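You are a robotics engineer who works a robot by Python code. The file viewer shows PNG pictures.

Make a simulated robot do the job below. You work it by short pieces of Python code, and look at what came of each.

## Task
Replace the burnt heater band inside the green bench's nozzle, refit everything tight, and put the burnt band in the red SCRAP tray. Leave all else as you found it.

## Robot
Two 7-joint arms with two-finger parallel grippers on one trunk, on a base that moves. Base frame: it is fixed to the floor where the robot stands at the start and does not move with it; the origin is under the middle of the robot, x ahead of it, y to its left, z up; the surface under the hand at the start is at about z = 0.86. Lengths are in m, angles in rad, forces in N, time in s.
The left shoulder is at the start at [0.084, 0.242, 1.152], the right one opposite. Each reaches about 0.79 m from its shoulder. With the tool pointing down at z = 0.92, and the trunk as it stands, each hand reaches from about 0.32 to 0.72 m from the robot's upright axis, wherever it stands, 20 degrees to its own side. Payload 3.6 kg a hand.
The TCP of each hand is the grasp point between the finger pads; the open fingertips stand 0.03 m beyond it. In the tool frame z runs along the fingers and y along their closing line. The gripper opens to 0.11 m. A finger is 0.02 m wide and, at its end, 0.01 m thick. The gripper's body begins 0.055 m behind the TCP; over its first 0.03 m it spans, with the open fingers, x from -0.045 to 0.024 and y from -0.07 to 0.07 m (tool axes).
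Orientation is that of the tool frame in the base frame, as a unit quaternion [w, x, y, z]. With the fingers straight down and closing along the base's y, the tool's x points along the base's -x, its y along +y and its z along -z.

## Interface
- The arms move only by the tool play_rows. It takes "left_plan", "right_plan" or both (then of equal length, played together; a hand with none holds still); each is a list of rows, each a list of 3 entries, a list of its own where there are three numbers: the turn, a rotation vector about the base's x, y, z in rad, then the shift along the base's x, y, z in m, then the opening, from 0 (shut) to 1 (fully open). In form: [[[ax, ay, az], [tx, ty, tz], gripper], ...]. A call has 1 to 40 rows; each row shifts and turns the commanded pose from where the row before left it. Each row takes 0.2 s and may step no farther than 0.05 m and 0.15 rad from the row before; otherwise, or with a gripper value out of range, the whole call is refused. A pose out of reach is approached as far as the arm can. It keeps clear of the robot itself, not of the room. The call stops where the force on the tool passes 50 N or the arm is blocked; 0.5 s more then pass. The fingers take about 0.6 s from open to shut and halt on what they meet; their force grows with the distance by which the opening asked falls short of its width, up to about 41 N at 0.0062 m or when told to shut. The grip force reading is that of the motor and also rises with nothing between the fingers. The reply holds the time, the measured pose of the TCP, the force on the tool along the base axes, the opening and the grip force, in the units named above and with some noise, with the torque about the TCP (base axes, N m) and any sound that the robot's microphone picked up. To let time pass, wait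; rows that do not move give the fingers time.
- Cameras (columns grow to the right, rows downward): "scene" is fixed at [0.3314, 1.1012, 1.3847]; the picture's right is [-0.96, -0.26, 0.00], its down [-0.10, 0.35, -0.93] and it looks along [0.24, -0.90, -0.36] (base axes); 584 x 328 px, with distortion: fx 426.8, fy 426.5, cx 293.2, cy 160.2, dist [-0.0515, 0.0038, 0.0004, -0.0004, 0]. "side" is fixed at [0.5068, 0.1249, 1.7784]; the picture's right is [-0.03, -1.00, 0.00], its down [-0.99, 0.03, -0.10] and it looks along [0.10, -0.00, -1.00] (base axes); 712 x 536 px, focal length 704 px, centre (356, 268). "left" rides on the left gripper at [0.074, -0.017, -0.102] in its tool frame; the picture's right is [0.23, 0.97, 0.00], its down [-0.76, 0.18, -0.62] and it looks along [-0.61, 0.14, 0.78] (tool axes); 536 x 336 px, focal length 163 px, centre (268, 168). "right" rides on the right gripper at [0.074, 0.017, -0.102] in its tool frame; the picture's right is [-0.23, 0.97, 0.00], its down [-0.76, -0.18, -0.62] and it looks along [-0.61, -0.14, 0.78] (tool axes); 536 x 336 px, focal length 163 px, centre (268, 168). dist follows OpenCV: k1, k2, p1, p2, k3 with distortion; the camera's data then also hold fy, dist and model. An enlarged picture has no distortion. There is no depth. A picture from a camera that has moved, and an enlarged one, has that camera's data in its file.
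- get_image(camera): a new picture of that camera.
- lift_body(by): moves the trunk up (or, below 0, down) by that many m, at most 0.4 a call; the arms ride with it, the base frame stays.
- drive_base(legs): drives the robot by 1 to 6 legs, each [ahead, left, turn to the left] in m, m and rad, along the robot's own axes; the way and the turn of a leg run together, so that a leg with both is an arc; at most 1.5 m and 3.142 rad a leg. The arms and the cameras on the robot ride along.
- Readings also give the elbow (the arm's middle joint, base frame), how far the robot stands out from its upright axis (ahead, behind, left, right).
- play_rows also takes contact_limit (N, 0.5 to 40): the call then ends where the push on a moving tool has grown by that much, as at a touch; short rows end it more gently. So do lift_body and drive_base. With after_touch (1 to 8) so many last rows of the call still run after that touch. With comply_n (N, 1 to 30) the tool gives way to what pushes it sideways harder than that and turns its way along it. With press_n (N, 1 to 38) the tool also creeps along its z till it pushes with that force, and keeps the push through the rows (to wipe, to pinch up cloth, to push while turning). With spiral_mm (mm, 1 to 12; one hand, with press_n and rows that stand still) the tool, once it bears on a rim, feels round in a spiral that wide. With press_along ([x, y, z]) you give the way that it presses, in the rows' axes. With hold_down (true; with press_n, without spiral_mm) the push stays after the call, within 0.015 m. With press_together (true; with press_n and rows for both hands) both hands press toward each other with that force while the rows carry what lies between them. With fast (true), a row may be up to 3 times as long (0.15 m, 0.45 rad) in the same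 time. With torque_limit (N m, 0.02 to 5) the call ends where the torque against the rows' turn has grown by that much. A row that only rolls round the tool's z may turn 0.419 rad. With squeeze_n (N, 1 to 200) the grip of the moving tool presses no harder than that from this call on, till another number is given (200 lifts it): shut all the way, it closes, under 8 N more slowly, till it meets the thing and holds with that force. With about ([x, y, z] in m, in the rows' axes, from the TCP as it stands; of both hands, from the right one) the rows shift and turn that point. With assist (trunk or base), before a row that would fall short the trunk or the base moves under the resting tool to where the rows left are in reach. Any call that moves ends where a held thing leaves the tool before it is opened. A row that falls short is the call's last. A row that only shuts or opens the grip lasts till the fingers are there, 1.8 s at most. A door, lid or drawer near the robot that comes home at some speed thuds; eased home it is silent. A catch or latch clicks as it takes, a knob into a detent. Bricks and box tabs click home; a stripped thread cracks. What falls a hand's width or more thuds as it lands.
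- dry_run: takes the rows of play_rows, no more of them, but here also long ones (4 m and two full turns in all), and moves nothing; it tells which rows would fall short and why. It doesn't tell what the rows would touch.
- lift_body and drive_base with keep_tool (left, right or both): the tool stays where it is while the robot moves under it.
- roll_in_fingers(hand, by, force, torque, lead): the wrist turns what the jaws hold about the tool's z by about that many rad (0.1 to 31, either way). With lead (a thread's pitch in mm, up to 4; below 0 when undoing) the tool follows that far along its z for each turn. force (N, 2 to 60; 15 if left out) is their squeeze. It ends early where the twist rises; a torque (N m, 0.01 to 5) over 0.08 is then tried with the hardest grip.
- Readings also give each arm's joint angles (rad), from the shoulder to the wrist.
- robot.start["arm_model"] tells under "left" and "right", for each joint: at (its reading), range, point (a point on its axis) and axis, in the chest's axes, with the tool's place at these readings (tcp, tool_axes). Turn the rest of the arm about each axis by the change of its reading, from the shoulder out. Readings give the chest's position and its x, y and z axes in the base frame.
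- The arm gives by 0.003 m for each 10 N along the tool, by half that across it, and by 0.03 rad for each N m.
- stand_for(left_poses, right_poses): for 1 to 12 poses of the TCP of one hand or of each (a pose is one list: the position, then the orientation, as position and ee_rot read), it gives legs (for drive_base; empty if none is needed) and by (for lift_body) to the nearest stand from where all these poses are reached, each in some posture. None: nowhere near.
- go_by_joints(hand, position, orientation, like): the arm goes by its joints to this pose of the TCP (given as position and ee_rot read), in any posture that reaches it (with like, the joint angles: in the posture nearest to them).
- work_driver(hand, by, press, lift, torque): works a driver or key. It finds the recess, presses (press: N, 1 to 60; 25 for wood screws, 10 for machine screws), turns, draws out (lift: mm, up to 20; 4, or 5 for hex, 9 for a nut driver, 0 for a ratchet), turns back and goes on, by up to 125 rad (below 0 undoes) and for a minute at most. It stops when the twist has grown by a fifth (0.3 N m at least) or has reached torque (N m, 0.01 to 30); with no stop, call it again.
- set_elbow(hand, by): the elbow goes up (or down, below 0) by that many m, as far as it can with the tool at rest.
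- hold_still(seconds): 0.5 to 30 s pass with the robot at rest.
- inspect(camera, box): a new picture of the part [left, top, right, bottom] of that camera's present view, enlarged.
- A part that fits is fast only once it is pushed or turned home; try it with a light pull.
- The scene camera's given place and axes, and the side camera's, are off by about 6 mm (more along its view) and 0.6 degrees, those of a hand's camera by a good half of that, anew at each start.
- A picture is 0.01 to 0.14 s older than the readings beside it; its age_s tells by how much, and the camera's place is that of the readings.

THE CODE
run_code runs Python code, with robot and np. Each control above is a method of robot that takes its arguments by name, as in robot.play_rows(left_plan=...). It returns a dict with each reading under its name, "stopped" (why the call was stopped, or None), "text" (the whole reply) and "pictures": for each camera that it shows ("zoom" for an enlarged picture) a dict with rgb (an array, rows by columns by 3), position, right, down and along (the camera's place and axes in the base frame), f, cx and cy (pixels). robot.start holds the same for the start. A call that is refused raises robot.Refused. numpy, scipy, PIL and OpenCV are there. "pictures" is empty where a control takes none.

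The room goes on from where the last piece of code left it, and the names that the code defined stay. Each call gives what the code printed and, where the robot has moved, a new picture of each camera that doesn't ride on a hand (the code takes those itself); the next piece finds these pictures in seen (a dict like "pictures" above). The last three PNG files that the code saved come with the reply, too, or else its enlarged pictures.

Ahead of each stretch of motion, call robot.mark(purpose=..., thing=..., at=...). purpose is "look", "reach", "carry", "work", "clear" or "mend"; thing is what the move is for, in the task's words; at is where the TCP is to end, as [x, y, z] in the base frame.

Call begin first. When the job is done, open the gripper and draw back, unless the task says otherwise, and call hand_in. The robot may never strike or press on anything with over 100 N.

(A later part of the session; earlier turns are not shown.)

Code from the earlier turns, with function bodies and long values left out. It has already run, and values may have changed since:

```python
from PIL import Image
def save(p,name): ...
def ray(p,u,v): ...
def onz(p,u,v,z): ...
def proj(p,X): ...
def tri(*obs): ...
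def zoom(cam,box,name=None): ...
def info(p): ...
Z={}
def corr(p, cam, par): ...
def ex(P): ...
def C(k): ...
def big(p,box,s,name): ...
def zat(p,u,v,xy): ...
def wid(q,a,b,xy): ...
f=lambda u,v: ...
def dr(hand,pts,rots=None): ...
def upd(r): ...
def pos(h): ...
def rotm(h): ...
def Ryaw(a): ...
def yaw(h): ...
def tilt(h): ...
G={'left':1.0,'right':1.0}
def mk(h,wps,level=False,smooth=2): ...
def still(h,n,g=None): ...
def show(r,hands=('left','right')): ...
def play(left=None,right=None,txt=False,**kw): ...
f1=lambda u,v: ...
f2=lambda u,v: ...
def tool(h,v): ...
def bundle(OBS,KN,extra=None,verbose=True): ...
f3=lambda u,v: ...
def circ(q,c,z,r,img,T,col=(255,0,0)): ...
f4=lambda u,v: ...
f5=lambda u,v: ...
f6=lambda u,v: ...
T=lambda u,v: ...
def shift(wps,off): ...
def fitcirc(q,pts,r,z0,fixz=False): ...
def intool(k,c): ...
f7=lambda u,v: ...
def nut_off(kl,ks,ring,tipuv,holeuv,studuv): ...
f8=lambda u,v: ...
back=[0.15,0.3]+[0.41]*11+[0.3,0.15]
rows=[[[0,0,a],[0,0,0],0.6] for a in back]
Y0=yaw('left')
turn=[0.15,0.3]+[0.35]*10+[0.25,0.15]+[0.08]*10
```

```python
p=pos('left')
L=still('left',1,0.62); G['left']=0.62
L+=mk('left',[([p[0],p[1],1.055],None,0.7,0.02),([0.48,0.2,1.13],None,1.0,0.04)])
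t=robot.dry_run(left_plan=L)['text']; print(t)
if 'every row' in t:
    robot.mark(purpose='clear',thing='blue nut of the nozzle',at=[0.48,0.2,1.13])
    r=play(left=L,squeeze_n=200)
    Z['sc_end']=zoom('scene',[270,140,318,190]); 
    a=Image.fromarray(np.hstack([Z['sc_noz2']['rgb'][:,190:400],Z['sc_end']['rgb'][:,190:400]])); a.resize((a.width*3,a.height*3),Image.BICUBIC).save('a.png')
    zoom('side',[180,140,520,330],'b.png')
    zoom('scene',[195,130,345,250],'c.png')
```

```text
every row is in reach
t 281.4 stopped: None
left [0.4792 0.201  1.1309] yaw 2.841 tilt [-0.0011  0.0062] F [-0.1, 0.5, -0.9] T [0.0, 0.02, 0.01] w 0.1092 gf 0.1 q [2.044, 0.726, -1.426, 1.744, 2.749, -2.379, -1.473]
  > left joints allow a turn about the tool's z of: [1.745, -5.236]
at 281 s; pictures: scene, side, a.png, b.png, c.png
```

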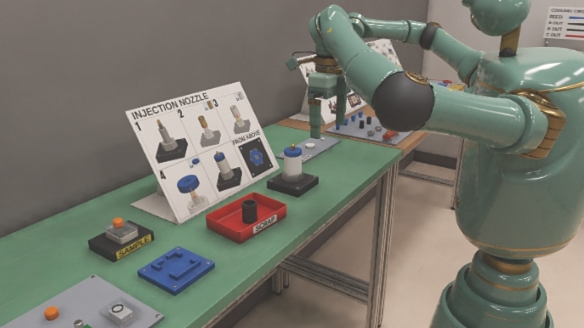

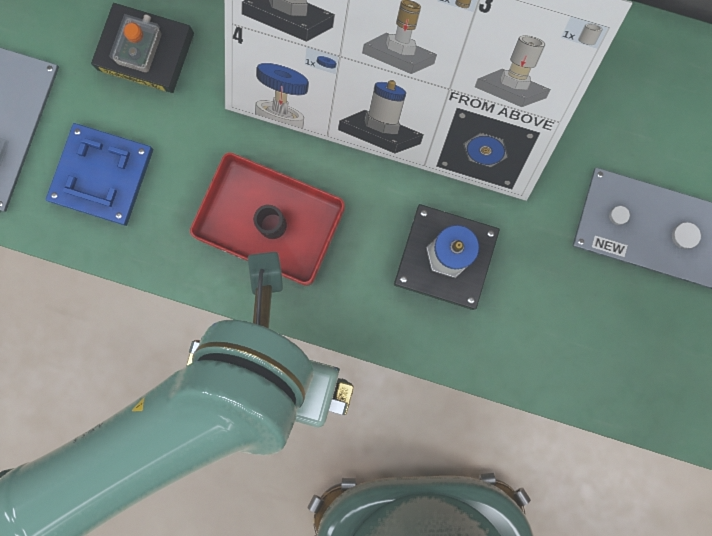

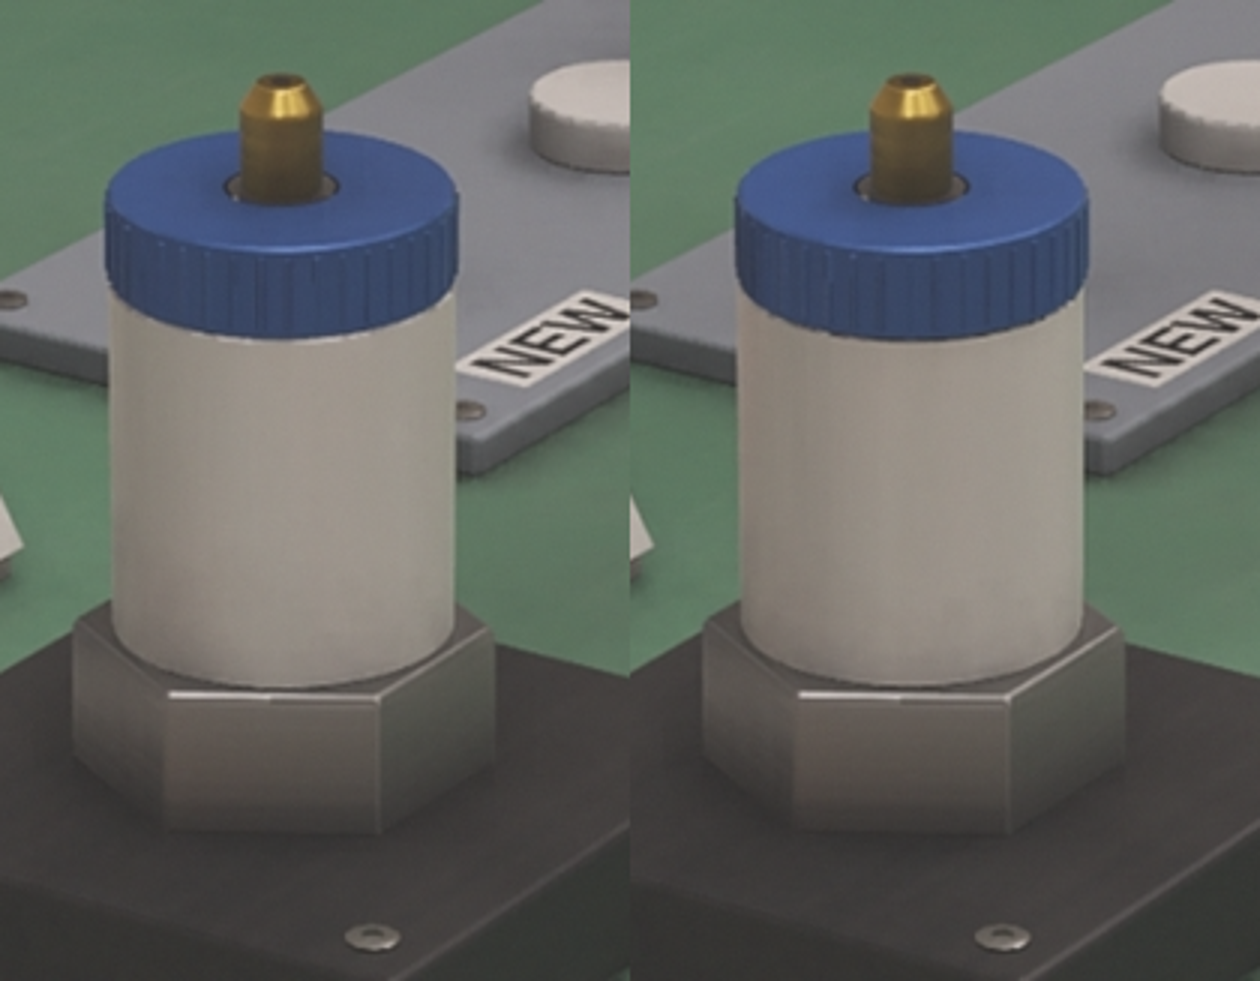

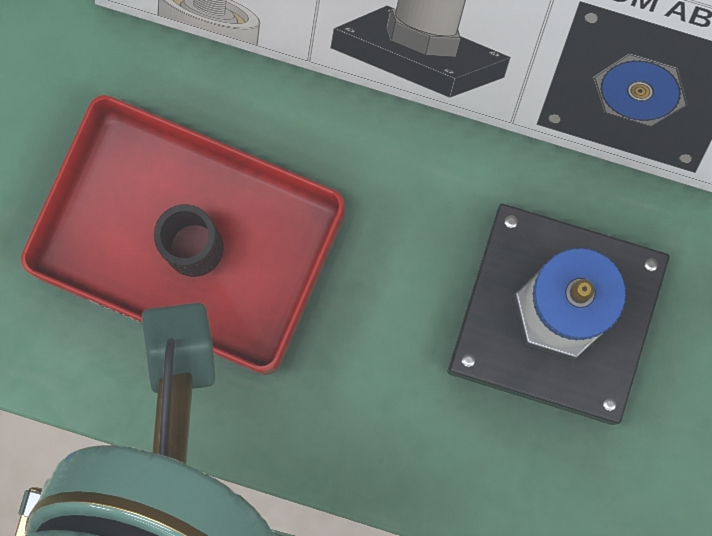

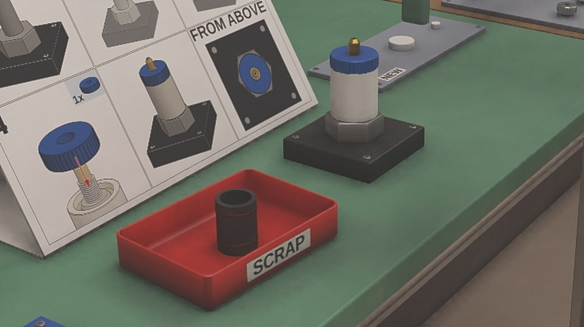

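Request:
hand_in()

```text
Handed in.
```

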